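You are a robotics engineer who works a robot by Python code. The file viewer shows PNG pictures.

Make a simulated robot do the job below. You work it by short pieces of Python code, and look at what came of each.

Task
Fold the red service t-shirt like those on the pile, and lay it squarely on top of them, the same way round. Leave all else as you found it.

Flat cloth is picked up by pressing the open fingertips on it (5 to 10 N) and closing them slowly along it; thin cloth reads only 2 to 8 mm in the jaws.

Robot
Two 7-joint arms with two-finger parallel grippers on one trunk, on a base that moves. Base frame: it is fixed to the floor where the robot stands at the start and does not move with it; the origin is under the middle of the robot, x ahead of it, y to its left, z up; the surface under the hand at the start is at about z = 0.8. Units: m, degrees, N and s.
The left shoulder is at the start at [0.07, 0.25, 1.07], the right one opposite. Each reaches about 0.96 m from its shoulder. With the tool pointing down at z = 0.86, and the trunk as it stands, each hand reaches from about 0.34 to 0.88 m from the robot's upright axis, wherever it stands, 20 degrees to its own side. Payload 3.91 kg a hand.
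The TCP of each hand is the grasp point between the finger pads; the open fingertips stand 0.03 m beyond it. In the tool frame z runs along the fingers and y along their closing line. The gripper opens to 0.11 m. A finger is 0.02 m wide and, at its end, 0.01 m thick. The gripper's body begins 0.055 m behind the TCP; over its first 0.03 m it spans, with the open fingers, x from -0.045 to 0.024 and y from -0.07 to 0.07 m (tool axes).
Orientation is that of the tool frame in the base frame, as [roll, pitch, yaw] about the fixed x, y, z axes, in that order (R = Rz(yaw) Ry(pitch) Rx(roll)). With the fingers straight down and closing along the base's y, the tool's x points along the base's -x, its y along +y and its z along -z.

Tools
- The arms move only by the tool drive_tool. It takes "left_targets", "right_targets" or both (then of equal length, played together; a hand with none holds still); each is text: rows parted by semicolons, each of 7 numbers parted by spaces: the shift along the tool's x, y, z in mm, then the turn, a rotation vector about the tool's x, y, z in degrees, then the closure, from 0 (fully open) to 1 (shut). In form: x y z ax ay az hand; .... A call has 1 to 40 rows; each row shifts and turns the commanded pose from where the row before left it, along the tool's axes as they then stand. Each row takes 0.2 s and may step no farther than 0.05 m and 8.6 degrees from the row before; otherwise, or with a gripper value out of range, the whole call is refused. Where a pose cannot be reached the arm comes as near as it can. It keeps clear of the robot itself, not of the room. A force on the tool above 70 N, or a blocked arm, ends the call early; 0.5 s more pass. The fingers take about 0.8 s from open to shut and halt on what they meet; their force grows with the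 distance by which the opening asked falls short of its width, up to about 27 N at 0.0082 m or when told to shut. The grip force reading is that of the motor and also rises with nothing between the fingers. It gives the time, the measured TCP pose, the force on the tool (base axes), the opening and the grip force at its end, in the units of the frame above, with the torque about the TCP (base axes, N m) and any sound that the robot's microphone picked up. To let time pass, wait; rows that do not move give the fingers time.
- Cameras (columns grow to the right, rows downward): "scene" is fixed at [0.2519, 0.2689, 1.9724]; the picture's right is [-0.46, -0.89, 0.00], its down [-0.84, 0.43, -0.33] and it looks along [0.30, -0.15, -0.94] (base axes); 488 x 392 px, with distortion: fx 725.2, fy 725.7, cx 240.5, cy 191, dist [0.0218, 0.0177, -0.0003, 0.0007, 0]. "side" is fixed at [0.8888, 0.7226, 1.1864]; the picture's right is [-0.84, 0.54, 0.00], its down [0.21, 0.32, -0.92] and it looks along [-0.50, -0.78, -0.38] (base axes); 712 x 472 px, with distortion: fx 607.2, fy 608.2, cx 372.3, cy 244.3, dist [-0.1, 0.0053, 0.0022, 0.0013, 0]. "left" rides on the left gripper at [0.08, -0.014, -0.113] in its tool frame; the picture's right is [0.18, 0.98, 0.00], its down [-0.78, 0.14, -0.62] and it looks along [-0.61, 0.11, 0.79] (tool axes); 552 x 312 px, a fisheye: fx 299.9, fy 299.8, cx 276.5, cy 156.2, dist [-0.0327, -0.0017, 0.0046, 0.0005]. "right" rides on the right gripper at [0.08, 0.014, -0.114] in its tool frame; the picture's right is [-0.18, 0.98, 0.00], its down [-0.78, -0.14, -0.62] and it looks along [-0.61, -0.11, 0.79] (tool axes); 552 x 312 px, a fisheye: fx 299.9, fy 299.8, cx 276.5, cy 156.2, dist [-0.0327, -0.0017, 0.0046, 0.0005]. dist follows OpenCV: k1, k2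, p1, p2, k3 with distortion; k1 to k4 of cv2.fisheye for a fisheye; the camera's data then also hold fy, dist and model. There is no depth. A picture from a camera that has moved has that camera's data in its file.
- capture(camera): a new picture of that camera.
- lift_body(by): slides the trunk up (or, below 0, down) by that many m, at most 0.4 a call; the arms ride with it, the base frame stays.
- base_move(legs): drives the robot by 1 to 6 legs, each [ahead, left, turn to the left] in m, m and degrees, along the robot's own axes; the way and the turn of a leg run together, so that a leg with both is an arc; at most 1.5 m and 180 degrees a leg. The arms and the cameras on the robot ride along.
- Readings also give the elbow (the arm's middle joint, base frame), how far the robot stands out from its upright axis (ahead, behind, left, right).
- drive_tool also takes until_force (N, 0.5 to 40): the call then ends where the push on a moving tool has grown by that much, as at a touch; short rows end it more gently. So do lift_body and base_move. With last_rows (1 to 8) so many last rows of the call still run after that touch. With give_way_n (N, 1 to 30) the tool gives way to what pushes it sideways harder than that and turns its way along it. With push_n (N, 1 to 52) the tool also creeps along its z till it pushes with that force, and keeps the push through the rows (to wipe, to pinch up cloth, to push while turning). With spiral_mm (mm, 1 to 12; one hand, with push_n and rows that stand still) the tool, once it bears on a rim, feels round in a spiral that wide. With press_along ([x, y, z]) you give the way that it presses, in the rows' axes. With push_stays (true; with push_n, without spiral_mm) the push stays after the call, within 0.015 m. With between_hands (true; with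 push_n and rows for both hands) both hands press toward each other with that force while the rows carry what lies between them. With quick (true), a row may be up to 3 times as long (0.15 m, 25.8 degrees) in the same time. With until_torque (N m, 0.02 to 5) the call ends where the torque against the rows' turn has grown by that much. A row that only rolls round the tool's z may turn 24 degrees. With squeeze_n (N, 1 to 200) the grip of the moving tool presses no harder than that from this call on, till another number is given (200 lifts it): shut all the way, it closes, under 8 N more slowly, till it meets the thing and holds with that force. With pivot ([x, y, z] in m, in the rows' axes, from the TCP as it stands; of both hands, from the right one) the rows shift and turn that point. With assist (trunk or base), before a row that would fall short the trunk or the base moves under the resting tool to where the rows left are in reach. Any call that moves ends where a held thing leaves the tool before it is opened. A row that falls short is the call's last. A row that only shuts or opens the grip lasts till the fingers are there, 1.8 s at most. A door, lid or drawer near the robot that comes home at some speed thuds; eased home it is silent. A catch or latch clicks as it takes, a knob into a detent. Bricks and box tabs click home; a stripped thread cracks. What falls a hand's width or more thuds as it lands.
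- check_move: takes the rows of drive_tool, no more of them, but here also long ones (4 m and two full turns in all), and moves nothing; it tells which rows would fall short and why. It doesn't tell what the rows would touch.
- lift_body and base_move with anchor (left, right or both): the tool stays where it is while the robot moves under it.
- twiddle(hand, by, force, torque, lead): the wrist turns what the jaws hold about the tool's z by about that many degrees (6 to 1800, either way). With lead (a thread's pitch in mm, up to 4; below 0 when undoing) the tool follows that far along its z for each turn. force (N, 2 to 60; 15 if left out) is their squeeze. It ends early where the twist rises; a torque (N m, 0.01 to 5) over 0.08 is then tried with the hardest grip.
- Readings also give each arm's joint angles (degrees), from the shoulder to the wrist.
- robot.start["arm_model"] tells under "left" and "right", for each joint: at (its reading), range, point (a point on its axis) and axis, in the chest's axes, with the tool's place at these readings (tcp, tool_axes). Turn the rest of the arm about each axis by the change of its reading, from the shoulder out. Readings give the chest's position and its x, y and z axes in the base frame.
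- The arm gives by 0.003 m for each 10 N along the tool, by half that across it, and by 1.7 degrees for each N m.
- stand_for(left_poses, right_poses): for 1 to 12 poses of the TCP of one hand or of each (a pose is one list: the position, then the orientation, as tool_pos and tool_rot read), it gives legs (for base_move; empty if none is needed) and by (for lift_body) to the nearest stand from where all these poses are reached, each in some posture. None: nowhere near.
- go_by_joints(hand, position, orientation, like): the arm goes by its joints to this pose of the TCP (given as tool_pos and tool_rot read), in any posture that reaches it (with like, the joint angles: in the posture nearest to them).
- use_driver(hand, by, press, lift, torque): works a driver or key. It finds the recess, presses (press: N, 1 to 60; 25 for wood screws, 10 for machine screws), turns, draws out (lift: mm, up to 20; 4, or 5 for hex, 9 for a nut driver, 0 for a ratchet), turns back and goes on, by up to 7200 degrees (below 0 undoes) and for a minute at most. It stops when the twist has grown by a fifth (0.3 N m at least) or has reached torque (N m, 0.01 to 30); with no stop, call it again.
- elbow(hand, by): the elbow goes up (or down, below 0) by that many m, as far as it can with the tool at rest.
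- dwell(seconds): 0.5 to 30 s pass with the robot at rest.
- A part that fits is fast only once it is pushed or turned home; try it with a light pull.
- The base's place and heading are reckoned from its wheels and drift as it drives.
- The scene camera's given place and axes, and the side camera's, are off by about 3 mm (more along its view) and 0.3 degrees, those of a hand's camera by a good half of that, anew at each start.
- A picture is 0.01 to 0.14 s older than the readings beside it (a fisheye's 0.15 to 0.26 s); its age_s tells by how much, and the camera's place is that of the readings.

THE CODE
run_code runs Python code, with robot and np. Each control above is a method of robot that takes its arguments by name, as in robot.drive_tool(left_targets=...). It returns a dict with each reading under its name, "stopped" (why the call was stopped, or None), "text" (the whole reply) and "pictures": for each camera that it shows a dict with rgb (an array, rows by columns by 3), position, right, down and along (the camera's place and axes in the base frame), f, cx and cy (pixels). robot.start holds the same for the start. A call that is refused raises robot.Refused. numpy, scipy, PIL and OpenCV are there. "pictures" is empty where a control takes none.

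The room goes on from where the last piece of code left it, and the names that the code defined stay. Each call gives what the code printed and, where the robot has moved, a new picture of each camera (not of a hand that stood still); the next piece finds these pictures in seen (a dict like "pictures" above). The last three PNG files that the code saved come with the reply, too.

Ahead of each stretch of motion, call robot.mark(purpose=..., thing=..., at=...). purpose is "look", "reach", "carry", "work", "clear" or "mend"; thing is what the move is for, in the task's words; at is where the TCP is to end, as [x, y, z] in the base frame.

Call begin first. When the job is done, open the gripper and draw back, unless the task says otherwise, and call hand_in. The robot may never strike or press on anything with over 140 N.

Request:
begin()

```text
The code runs in /workdir/runs/start0.
clock: 0.0
left_tool_pos: [0.4423, 0.362, 1.018]
left_tool_rot: [-179.9, 0.3, 179.6]
left_contact_force: [0.0, 0.0, 0.0]
left_moment: [0.0, 0.0, 0.0]
left_gripper_width: 0.11
left_grip_force: 0.1
left_joint angles: [129.8, 72.1, -111.7, 122.2, 108.2, -97.4, 48.6]
left_elbow: [0.1831, 0.6248, 1.154]
right_tool_pos: [0.6748, -0.0806, 1.0123]
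right_tool_rot: [-179.6, -0.4, 179.9]
right_contact_force: [0.0, 0.0, 0.0]
right_moment: [0.0, 0.0, 0.0]
right_gripper_width: 0.11
right_grip_force: 0.0
right_joint angles: [102.7, 20.0, -90.1, 74.0, -79.6, 97.7, -125.2]
right_elbow: [0.4431, -0.3681, 1.154]
trunk travel left (down, up): [-0.505, 0.435]
robot x, y, heading: [0.0003, 0.0029, -0.1]
stands out: [0.73, 0.29, 0.7, 0.44]
chest position: [0.0039, 0.0015, 1.0696]
chest axes: [[1.0, 0.0, -0.0038], [0.0, 1.0, -0.0012], [0.0038, 0.0012, 1.0]]
at 0 s; pictures: scene, right, left, side
```

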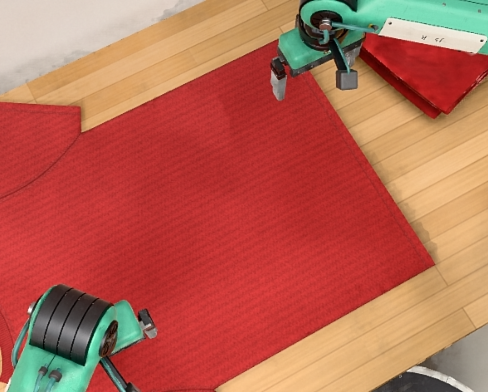

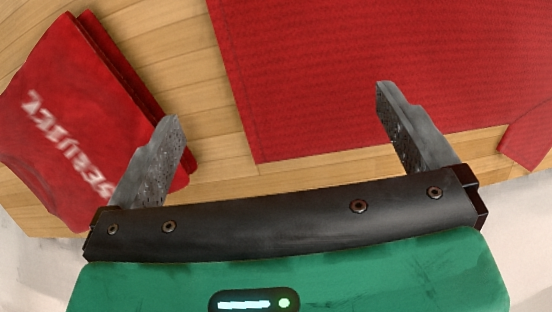

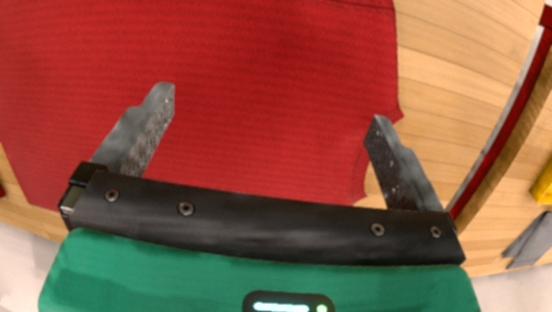

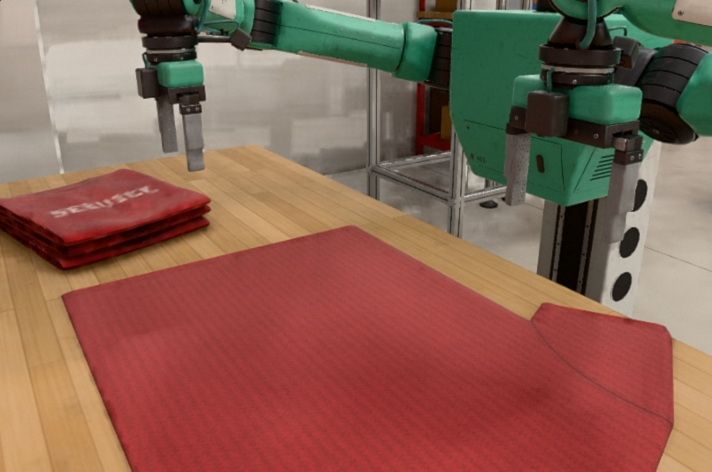

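```python
import cv2, json
from PIL import Image
print(robot.start.keys())
for k,p in robot.start['pictures'].items():
    print(k,{a:(b if a!='rgb' else b.shape) for a,b in p.items()})
print(robot.start['arm_model'])
print([m for m in dir(robot) if not m.startswith('_')])
for k,p in robot.start['pictures'].items():
    Image.fromarray(p['rgb']).resize((p['rgb'].shape[1]*3,p['rgb'].shape[0]*3),Image.BICUBIC).save(f'{k}0.png')
```

```text
dict_keys(['stopped', 'text', 'clock', 'left_tool_pos', 'left_tool_rot', 'left_contact_force', 'left_moment', 'left_gripper_width', 'left_grip_force', 'left_joint angles', 'left_elbow', 'right_tool_pos', 'right_tool_rot', 'right_contact_force', 'right_moment', 'right_gripper_width', 'right_grip_force', 'right_joint angles', 'right_elbow', 'trunk travel left (down, up)', 'robot x, y, heading', 'stands out', 'chest position', 'chest axes', 'pictures', 'arm_model'])
scene {'position': array([0.2519, 0.2689, 1.9724]), 'right': array([-0.4613, -0.8873,  0.    ]), 'down': array([-0.8366,  0.4349, -0.3332]), 'along': array([ 0.2957, -0.1537, -0.9428]), 'f': 725.2, 'cx': 240.5, 'cy': 191.0, 'fy': 725.7, 'dist': array([ 0.0218,  0.0177, -0.0003,  0.0007,  0.    ]), 'model': 'radial', 'age_s': 0.028, 'rgb': (392, 488, 3)}
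right {'position': array([ 0.5948, -0.0651,  1.1269]), 'right': array([ 0.1804,  0.9836, -0.0101]), 'down': array([ 0.7803, -0.1367,  0.6102]), 'along': array([ 0.5988, -0.118 , -0.7922]), 'f': 299.9, 'cx': 276.5, 'cy': 156.2, 'fy': 299.8, 'dist': array([-0.0327, -0.0017,  0.0046,  0.0005]), 'model': 'fisheye', 'age_s': 0.202, 'rgb': (312, 552, 3)}
left {'position': array([0.3614, 0.3486, 1.1308]), 'right': array([-0.1711,  0.9853, -0.0039]), 'down': array([0.774 , 0.1368, 0.6182]), 'along': array([ 0.6096,  0.1028, -0.7861]), 'f': 299.9, 'cx': 276.5, 'cy': 156.2, 'fy': 299.8, 'dist': array([-0.0327, -0.0017,  0.0046,  0.0005]), 'model': 'fisheye', 'age_s': 0.258, 'rgb': (312, 552, 3)}
side {'position': array([0.8888, 0.7226, 1.1864]), 'right': array([-0.84  ,  0.5427,  0.    ]), 'down': array([ 0.2089,  0.3233, -0.923 ]), 'along': array([-0.5008, -0.7753, -0.3849]), 'f': 607.2, 'cx': 372.3, 'cy': 244.3, 'fy': 608.2, 'dist': array([-0.1   ,  0.0053,  0.0022,  0.0013,  0.    ]), 'model': 'radial', 'age_s': 0.026, 'rgb': (472, 712, 3)}
{'left': {'at': [129.78, 72.08, -111.66, 122.19, 108.24, -97.35, 48.61], 'range': [[-66.0, 170.0], [-23.0, 147.0], [-147.0, 147.0], [2.0, 144.0], [-164.0, 164.0], [-115.0, 115.0], [-172.0, 172.0]], 'point': [[0.066, 0.1731, 0.0008], [0.066, 0.2487, 0.0009], [0.0942, 0.3629, 0.0247], [0.1785, 0.6235, 0.0861], [0.2691, 0.5479, 0.1086], [0.4322, 0.3594, 0.1427], [0.433, 0.3595, 0.0877]], 'axis': [[0.0, -1.0, -0.0012], [-0.6427, -0.0009, 0.7661], [-0.2357, -0.9513, -0.1989], [0.3283, 0.1147, -0.9376], [-0.6486, 0.749, -0.1355], [-0.755, -0.6557, -0.0107], [-0.0131, -0.0013, 0.9999]], 'slides': [False, False, False, False, False, False, False], 'tcp': [0.4347, 0.3597, -0.0473], 'tool_axes': [[-0.9999, 0.0073, -0.0131], [0.0073, 1.0, 0.0014], [0.0131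, 0.0013, -0.9999]]}, 'right': {'at': [102.75, 20.02, -90.14, 74.02, -79.64, 97.69, -125.22], 'range': [[-66.0, 170.0], [-23.0, 147.0], [-147.0, 147.0], [2.0, 144.0], [-164.0, 164.0], [-115.0, 115.0], [-172.0, 172.0]], 'point': [[0.066, -0.1757, 0.0004], [0.066, -0.2513, 0.0003], [0.1758, -0.2924, 0.0255], [0.4389, -0.3695, 0.0859], [0.5225, -0.2855, 0.105], [0.6668, -0.082, 0.1379], [0.6668, -0.0822, 0.0829]], 'axis': [[0.0, -1.0, -0.0012], [0.2244, 0.0012, -0.9745], [0.9156, -0.3426, 0.2104], [-0.2236, 0.0011, 0.9747], [0.5732, 0.8089, 0.1306], [-0.8157, 0.5785, -0.0033], [0.0008, -0.0045, -1.0]], 'slides': [False, False, False, False, False, False, False], 'tcp': [0.6669, -0.0828, -0.0521], 'tool_axes': [[-1.0, 0.0023, -0.0008], [0.0023, 1.0, -0.0045], [0.0008, -0.0045, -1.0]]}}
['Refused', 'start']
at 0 s; pictures: scene0.png, right0.png, left0.png
```

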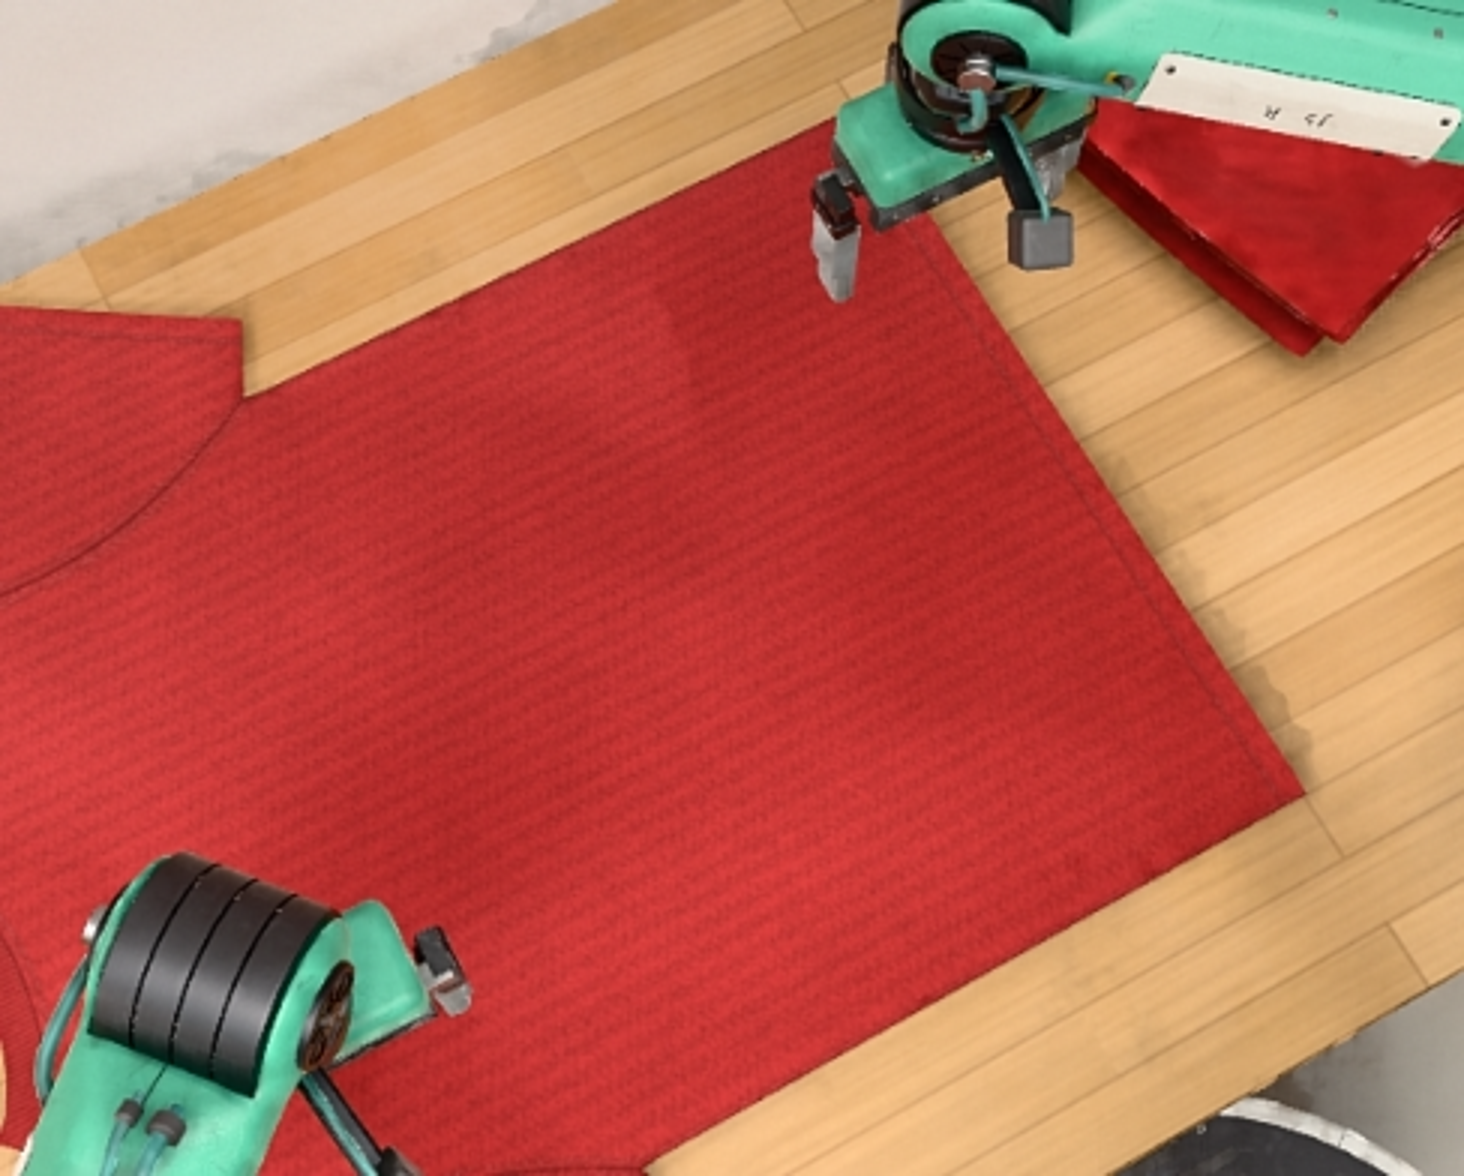

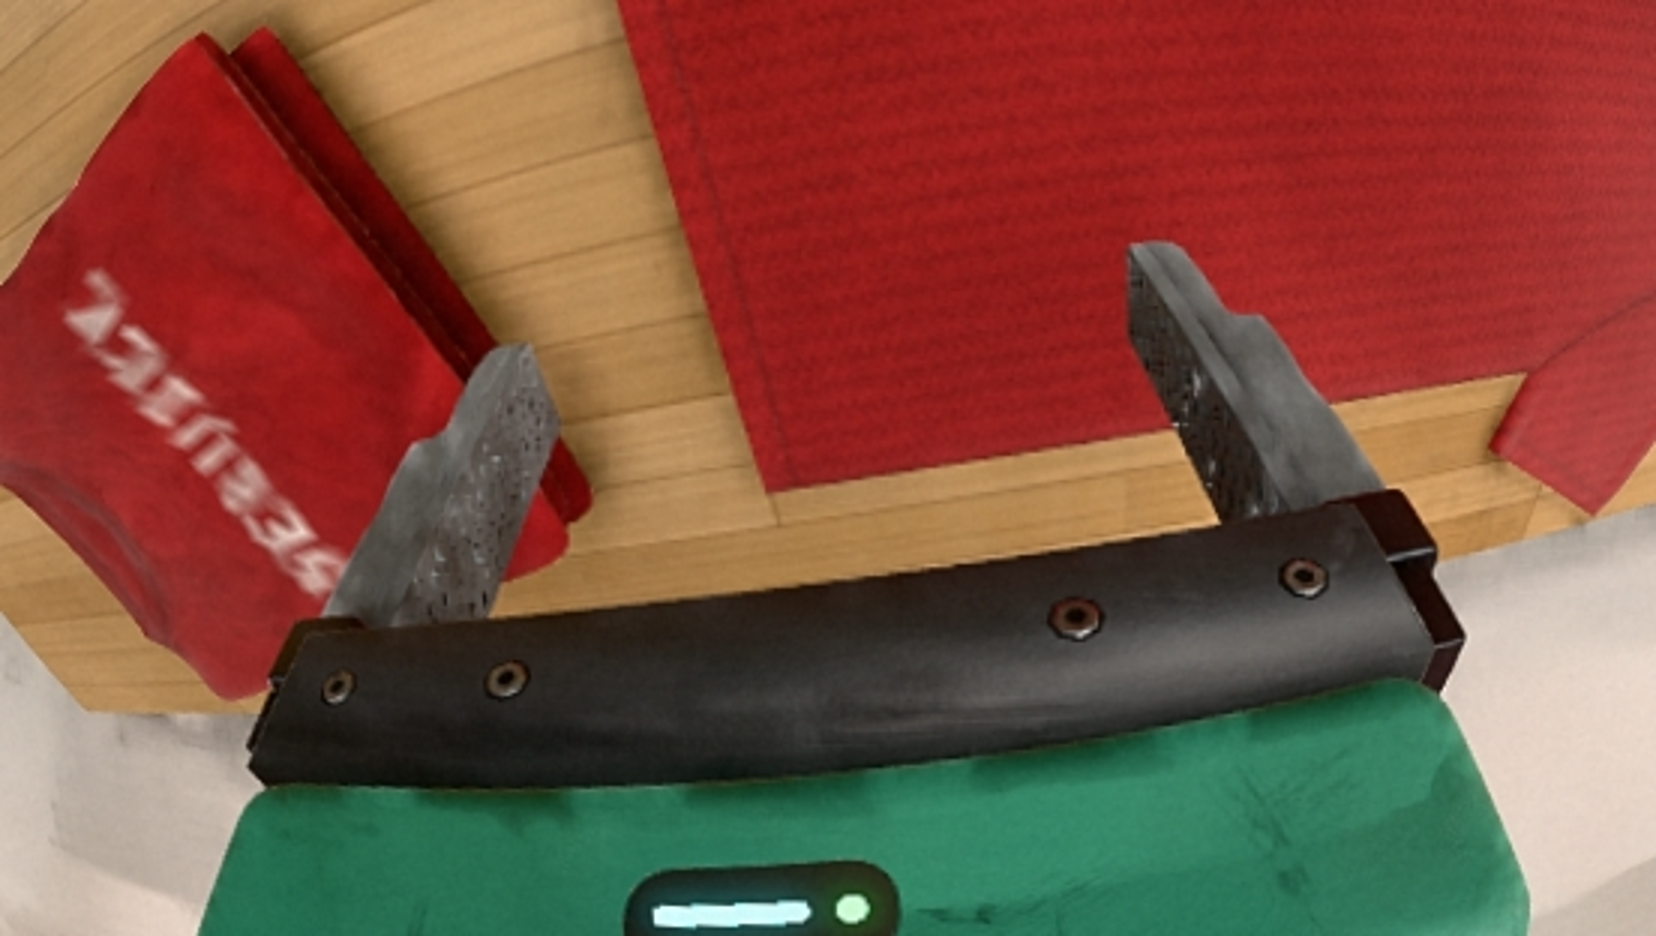

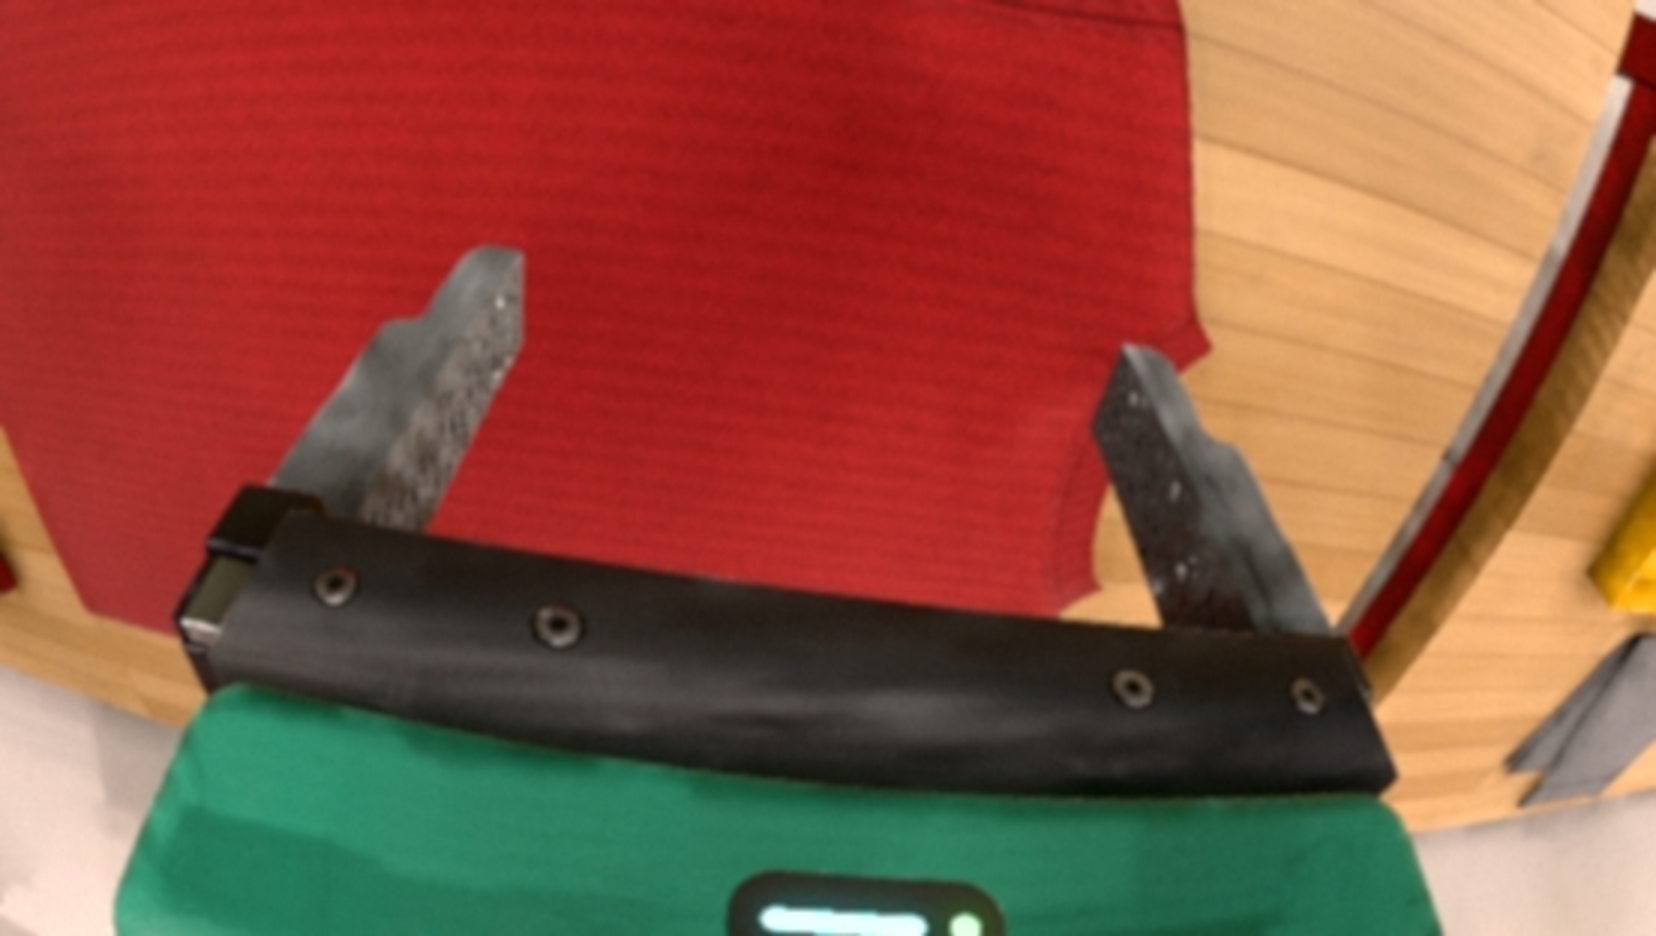

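```python
def proj(p,P):
    P=np.asarray(P,float); sh=P.shape[:-1]; P=P.reshape(-1,3)-p['position']
    x=P@p['right']; y=P@p['down']; z=P@p['along']
    d=p['dist']
    if p['model']=='fisheye':
        r=np.hypot(x,y); th=np.arctan2(r,z)
        thd=th*(1+d[0]*th**2+d[1]*th**4+d[2]*th**6+d[3]*th**8)
        u=x/np.maximum(r,1e-9)*thd; v=y/np.maximum(r,1e-9)*thd
        bad=th>1.35
    else:
        a=x/z;b=y/z;r2=a*a+b*b
        k=1+d[0]*r2+d[1]*r2**2+d[4]*r2**3
        u=a*k+2*d[2]*a*b+d[3]*(r2+2*a*a); v=b*k+d[2]*(r2+2*b*b)+2*d[3]*a*b
        bad=(z<=0)|(r2>1.2)
    U=np.stack([u*p['f']+p['cx'],v*p['fy']+p['cy']],-1); U[bad]=-1000
    return U.reshape(*sh,2)
def ray(p,uv):
    K=np.array([[p['f'],0,p['cx']],[0,p['fy'],p['cy']],[0,0,1]])
    pts=np.array(uv,float).reshape(-1,1,2)
    if p['model']=='fisheye': n=cv2.fisheye.undistortPoints(pts,K,np.array(p['dist']))
    else: n=cv2.undistortPoints(pts,K,np.array(p['dist']))
    n=n.reshape(-1,2)
    d=n[:,:1]*p['right']+n[:,1:]*p['down']+p['along']
    return d/np.linalg.norm(d,axis=1,keepdims=True)
def onz(p,uv,z=0.8):
    d=ray(p,uv); t=(z-p['position'][2])/d[:,2]
    return p['position']+d*t[:,None]
def tri(ps,uvs):
    A=np.zeros((3,3));b=np.zeros(3)
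    L=[]
    for p,uv in zip(ps,uvs):
        d=ray(p,uv)[0]; M=np.eye(3)-np.outer(d,d); A+=M; b+=M@p['position']; L.append((M,p['position']))
    X=np.linalg.solve(A,b)
    return X,[float(np.linalg.norm(M@(X-c))) for M,c in L]
def ortho(p,z=0.8,xr=(0.15,1.05),yr=(-0.65,0.75),s=1000,grid=True,step=0.1):
    # up = +x , right = -y
    xs=np.arange(xr[1],xr[0],-1/s); ys=np.arange(yr[1],yr[0],-1/s)
    Y,X=np.meshgrid(ys,xs); P=np.stack([X,Y,np.full_like(X,z)],-1)
    U=proj(p,P).astype(np.float32)
    im=cv2.remap(p['rgb'],U[...,0],U[...,1],cv2.INTER_CUBIC)
    im=np.ascontiguousarray(im)
    if grid:
        ov=im.copy()
        for x in np.arange(np.ceil(xr[0]/step)*step,xr[1],step):
            r=int(round((xr[1]-x)*s)); cv2.line(ov,(0,r),(im.shape[1],r),(255,255,255),1); cv2.putText(im,f'{x:.2f}',(2,r-2),0,0.45,(0,0,255),1); cv2.putText(ov,f'{x:.2f}',(2,r-2),0,0.45,(0,0,255),1)
        for y in np.arange(np.ceil(yr[0]/step)*step,yr[1],step):
            c=int(round((yr[1]-y)*s)); cv2.line(ov,(c,0),(c,im.shape[0]),(255,255,255),1); cv2.putText(im,f'{y:.2f}',(c+2,12),0,0.45,(0,0,255),1); cv2.putText(ov,f'{y:.2f}',(c+2,12),0,0.45,(0,0,255),1)
        im=cv2.addWeighted(im,0.7,ov,0.3,0)
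    return im
def save(im,n): Image.fromarray(im).save(n)
S0=robot.start['pictures']
save(ortho(S0['scene']),'a.png'); save(ortho(S0['side']),'b.png')
Image.fromarray(S0['side']['rgb'][130:300,0:260]).resize((1560,1020),Image.BICUBIC).save('c.png')
```

```text
at 0 s; pictures: a.png, b.png, c.png
```

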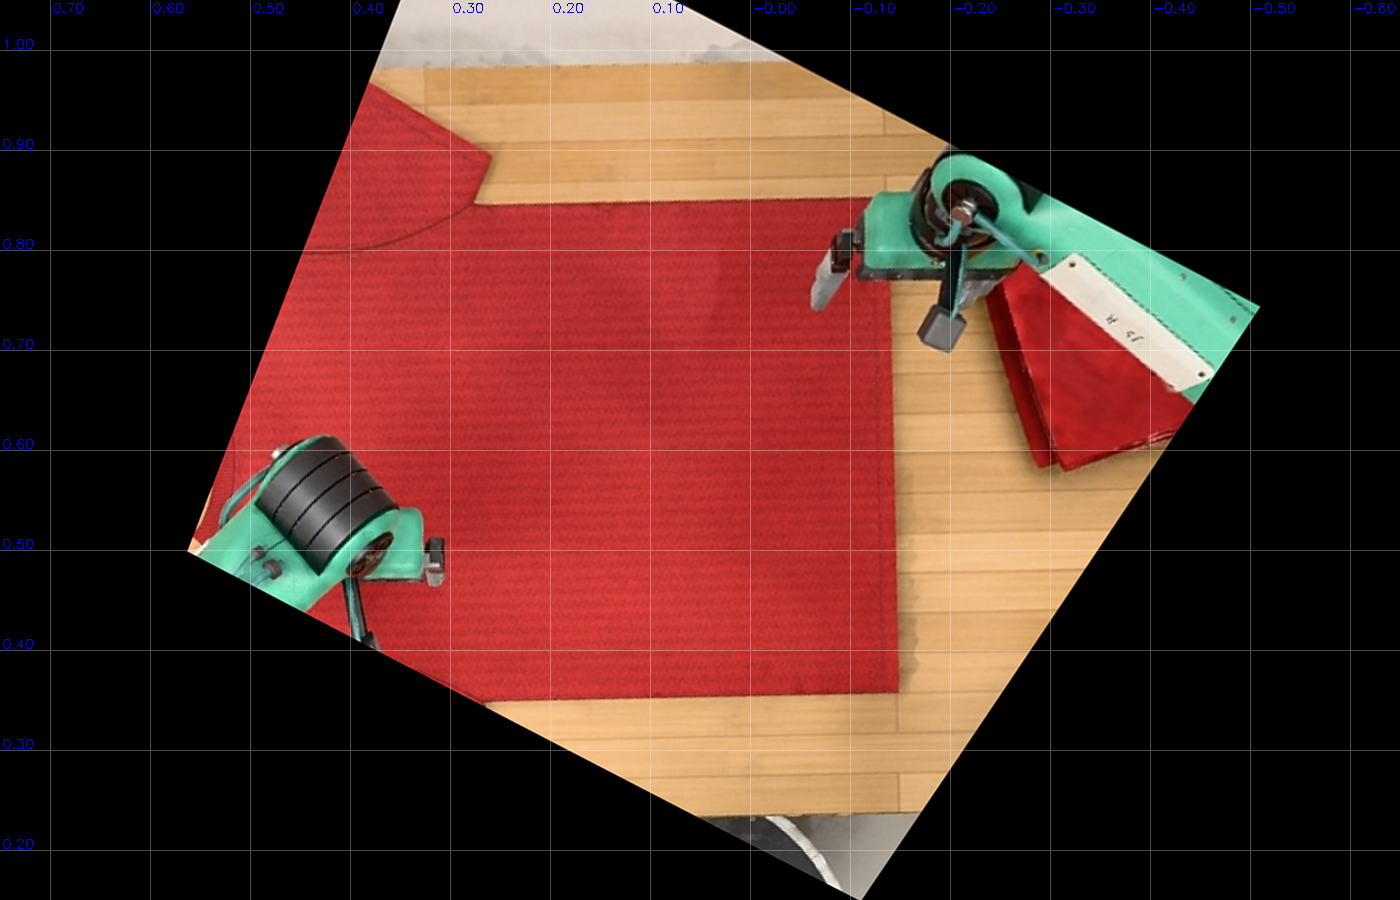

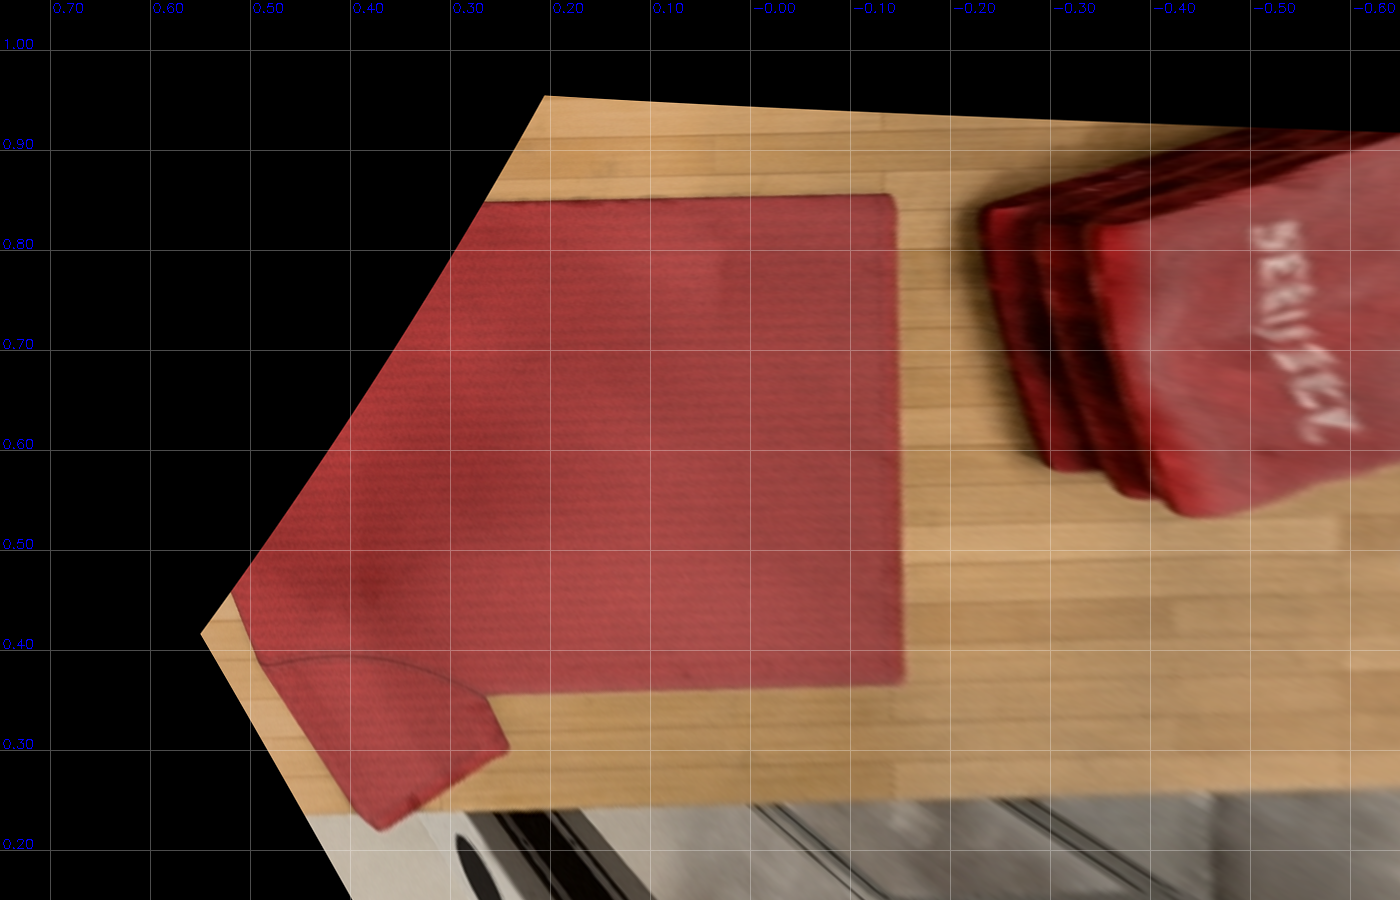

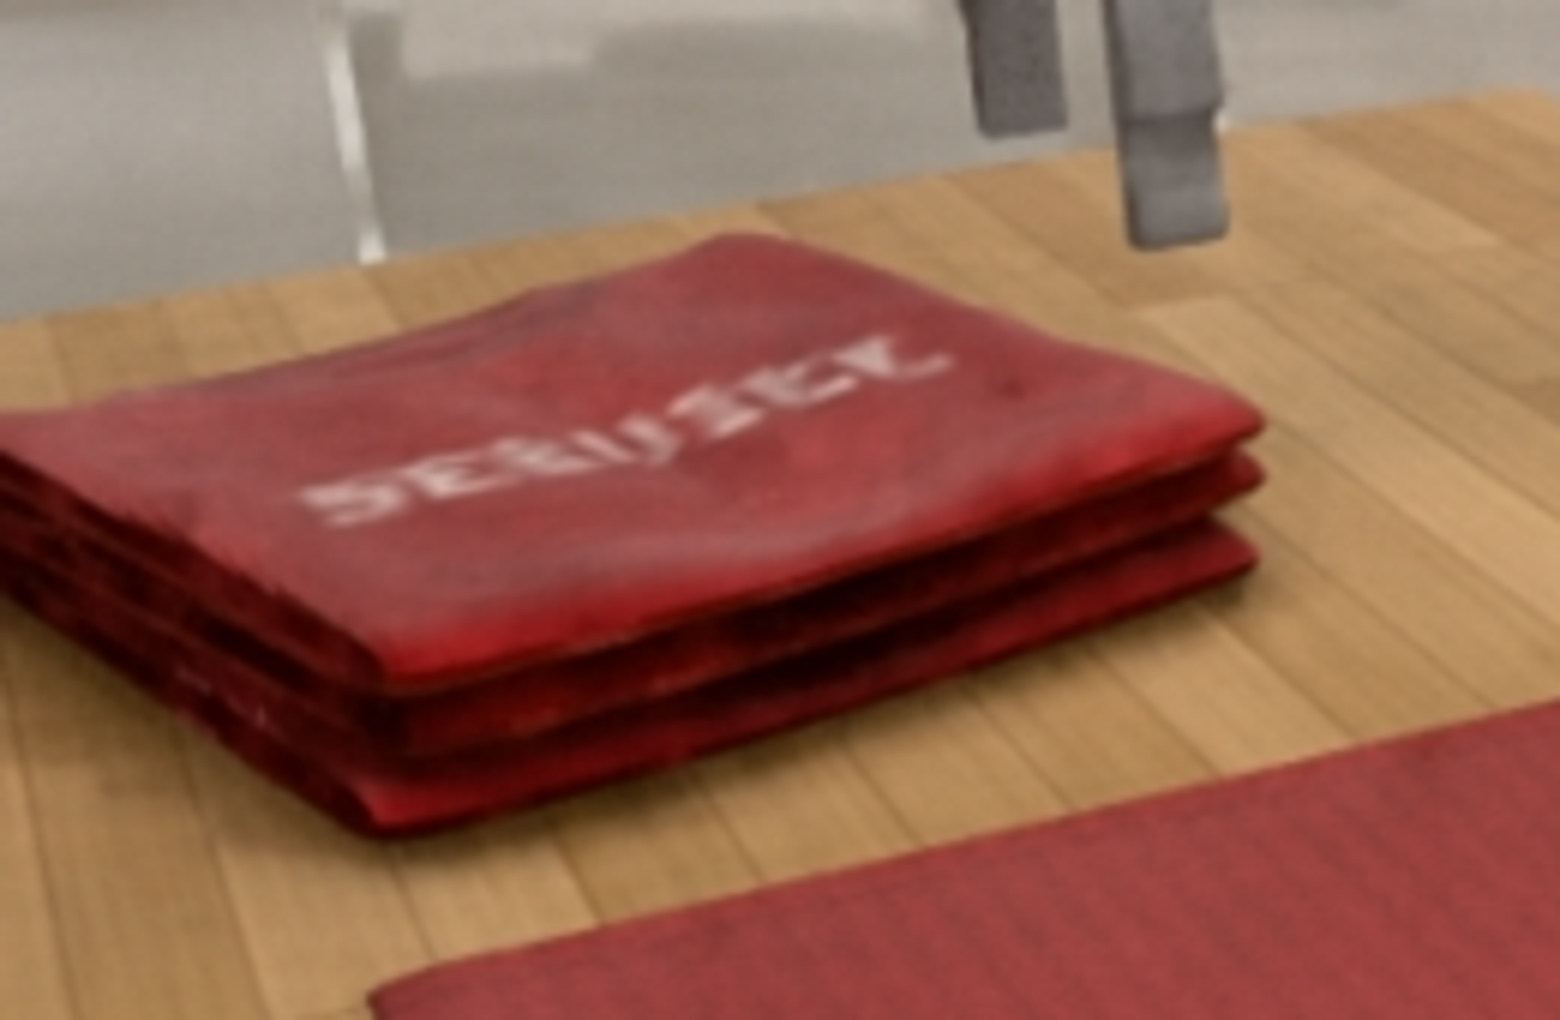

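```python
save(ortho(S0['right'],z=0.85,xr=(0.45,1.05),yr=(-0.7,-0.1),s=1600,step=0.05),'a.png')
save(ortho(S0['left'],z=0.80,xr=(0.15,1.1),yr=(-0.2,1.1),s=1000),'b.png')
save(ortho(S0['right'],z=0.80,xr=(0.3,1.1),yr=(-0.8,0.5),s=1000),'c.png')
# pile corners
side=S0['side'];sc=S0['scene'];rc=S0['right']
print('near top corner',tri([side,sc,rc],[(1262/6-.4,130+420/6-.4),(1342/3-.33,342/3-.33),(203/3-.33,33/3-.33)]))
print('near bottom corner',tri([side,sc,rc],[(1255/6-.4,130+560/6-.4),(1303/3-.33,355/3-.33),(268/3-.33,28/3-.33)]))
print('far top corner',tri([side,rc],[(388/6-.4,130+680/6-.4),(567/3-.33,550/3-.33)]))
print('far bot corner',tri([side,rc],[(380/6-.4,130+825/6-.4),(592/3-.33,505/3-.33)]))
print('hem near',tri([side,sc],[(352.5,225),(1305/3-.33,795/3-.33)]))
print('hem far',tri([side,rc],[(62,295),(770/3-.33,491/3-.33)]))
```

```text
near top corner (array([ 0.5713039 , -0.29706285,  0.84322961]), [0.005273996358352929, 0.004658102684040574, 0.0017280442603642674])
near bottom corner (array([ 0.58186491, -0.291662  ,  0.80452616]), [0.0028739308175887777, 0.00348105676632015, 0.0044477147939271724])
far top corner (array([ 0.83289134, -0.23093694,  0.84300522]), [0.0005996174500744079, 0.0005996174500743175])
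far bot corner (array([ 0.84103952, -0.2308025 ,  0.80383764]), [0.0005966354283792108, 0.0005966354283790753])
hem near (array([ 0.36120949, -0.15151329,  0.79695029]), [0.004695459516734332, 0.0046954595167344034])
hem far (array([ 0.85386245, -0.14546641,  0.79617477]), [0.0011866591551408527, 0.0011866591551409661])
at 0 s; pictures: a.png, b.png, c.png
```

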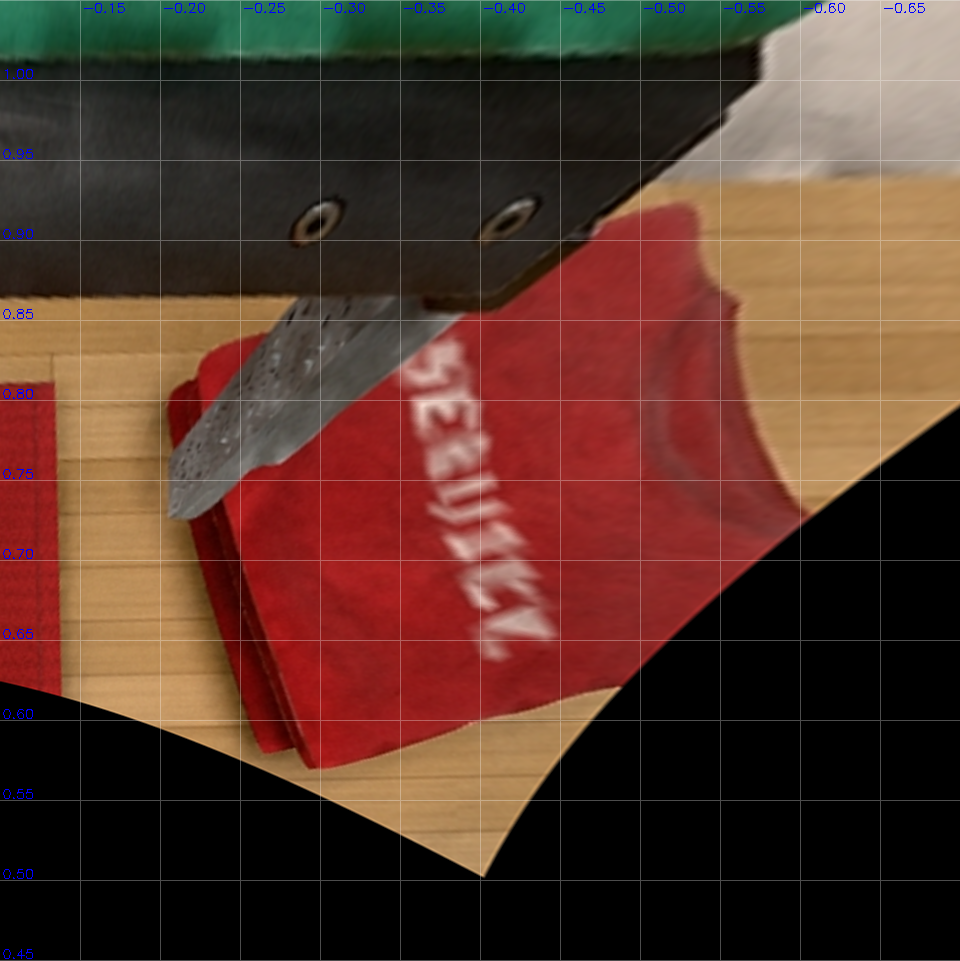

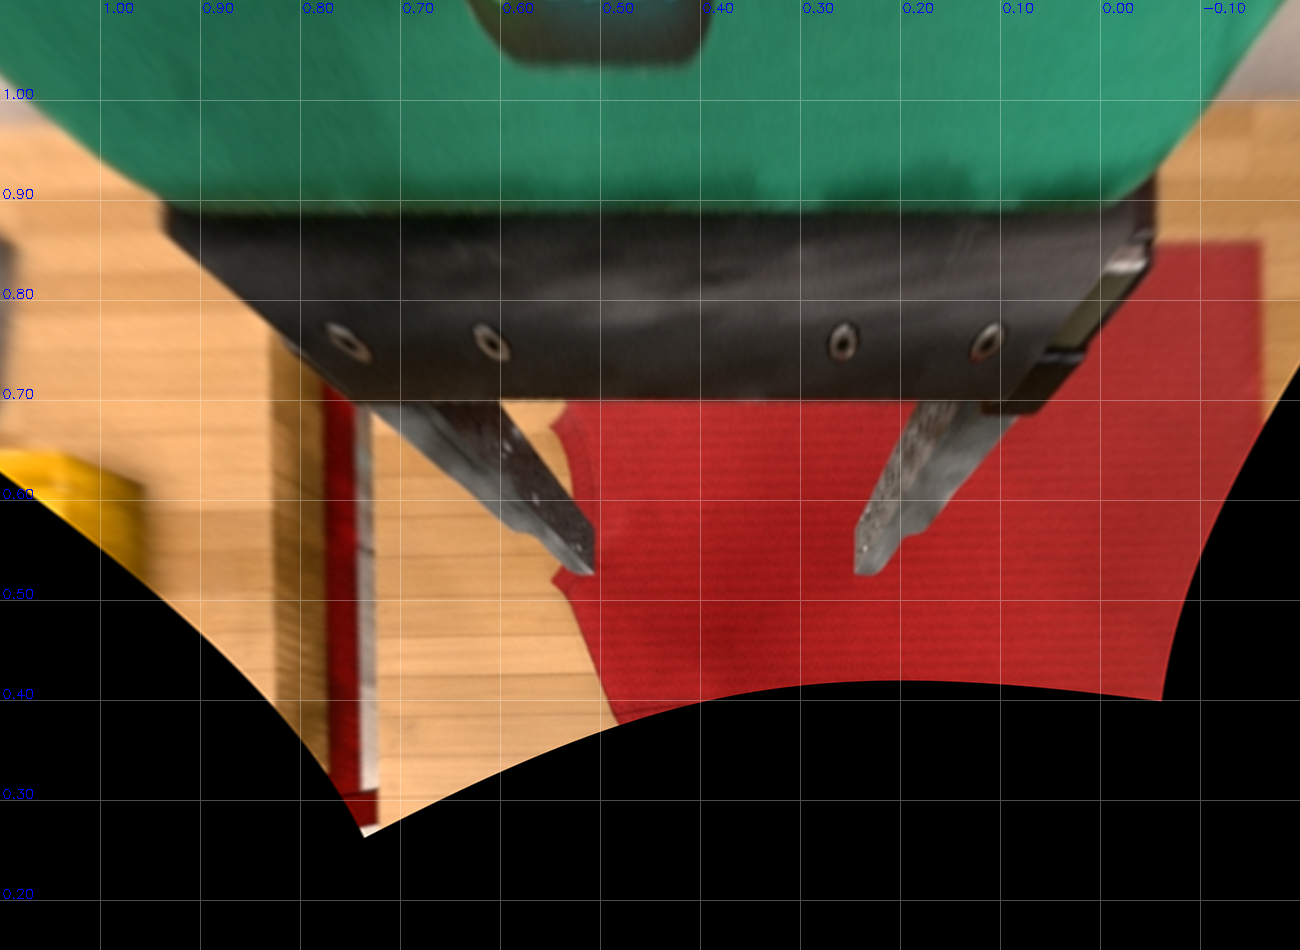

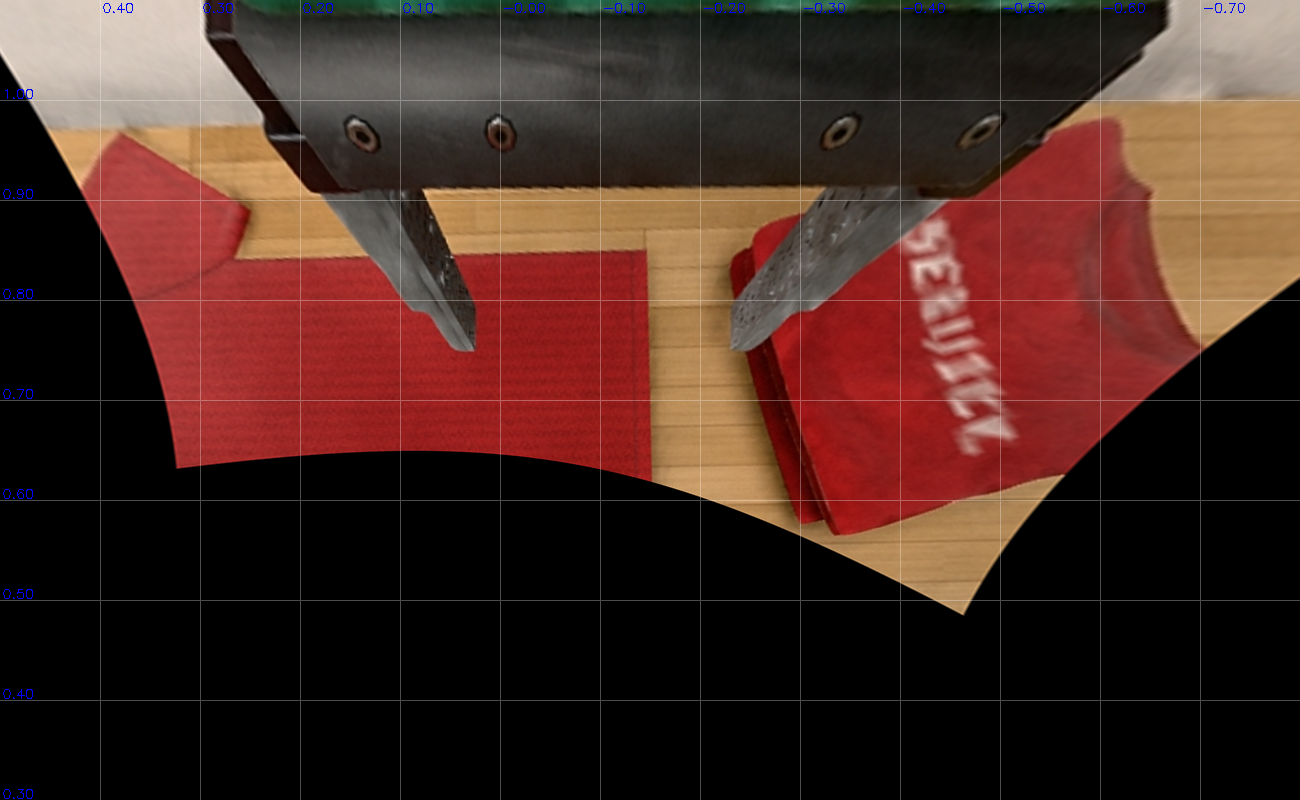

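```python
Image.fromarray(S0['side']['rgb'][0:360,380:712]).resize((332*4,360*4),Image.BICUBIC).save('a.png')
Image.fromarray(S0['scene']['rgb'][300:392,330:488]).resize((158*6,92*6),Image.BICUBIC).save('b.png')
print(onz(sc,[(1230/3,1100/3),(1300/3,1115/3),(1400/3,1165/3)],0.3),onz(sc,[(1230/3,1100/3),(1300/3,1115/3),(1400/3,1165/3)],0.0))
for lp,rp in [([0.93,0.36,0.83,180,0,180],[0.84,-0.12,0.83,180,0,180]),([0.93,0.36,0.83,180,0,90],[0.84,-0.12,0.83,180,0,90]),([0.27,0.35,0.83,180,0,180],[0.37,-0.12,0.83,180,0,180]),([0.27,0.35,0.83,180,0,90],[0.37,-0.12,0.83,180,0,270]),([0.27,0.35,0.83,180,0,270],[0.37,-0.12,0.83,180,0,90])]:
    try: print(robot.stand_for(left_poses=[lp],right_poses=[rp]))
    except Exception as e: print('ERR',e)
```

```text
[[ 0.22944665 -0.14859272  0.3       ]
 [ 0.19627887 -0.18909583  0.3       ]
 [ 0.13212066 -0.23512406  0.3       ]] [[ 0.2254189  -0.22348378  0.        ]
 [ 0.18630139 -0.27125246  0.        ]
 [ 0.11063429 -0.32553737  0.        ]]
{'stopped': None, 'text': 'legs: [[0.225, 0.075, 0.0], [0.0, 0.0, -15.0]]\nby: 0.0', 'legs': [[0.225, 0.075, 0.0], [0.0, 0.0, -15.0]], 'by': 0.0, 'pictures': {}}
{'stopped': None, 'text': 'legs: [[0.225, 0.075, 0.0], [0.0, 0.0, -15.0]]\nby: 0.0', 'legs': [[0.225, 0.075, 0.0], [0.0, 0.0, -15.0]], 'by': 0.0, 'pictures': {}}
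{'stopped': None, 'text': 'legs: [[-0.075, 0.0, 0.0]]\nby: 0.0', 'legs': [[-0.075, 0.0, 0.0]], 'by': 0.0, 'pictures': {}}
{'stopped': None, 'text': 'legs: [[-0.075, 0.0, 0.0]]\nby: 0.0', 'legs': [[-0.075, 0.0, 0.0]], 'by': 0.0, 'pictures': {}}
{'stopped': None, 'text': 'legs: [[-0.075, 0.0, 0.0]]\nby: 0.0', 'legs': [[-0.075, 0.0, 0.0]], 'by': 0.0, 'pictures': {}}
at 0 s; pictures: scene, side, a.png, b.png
```

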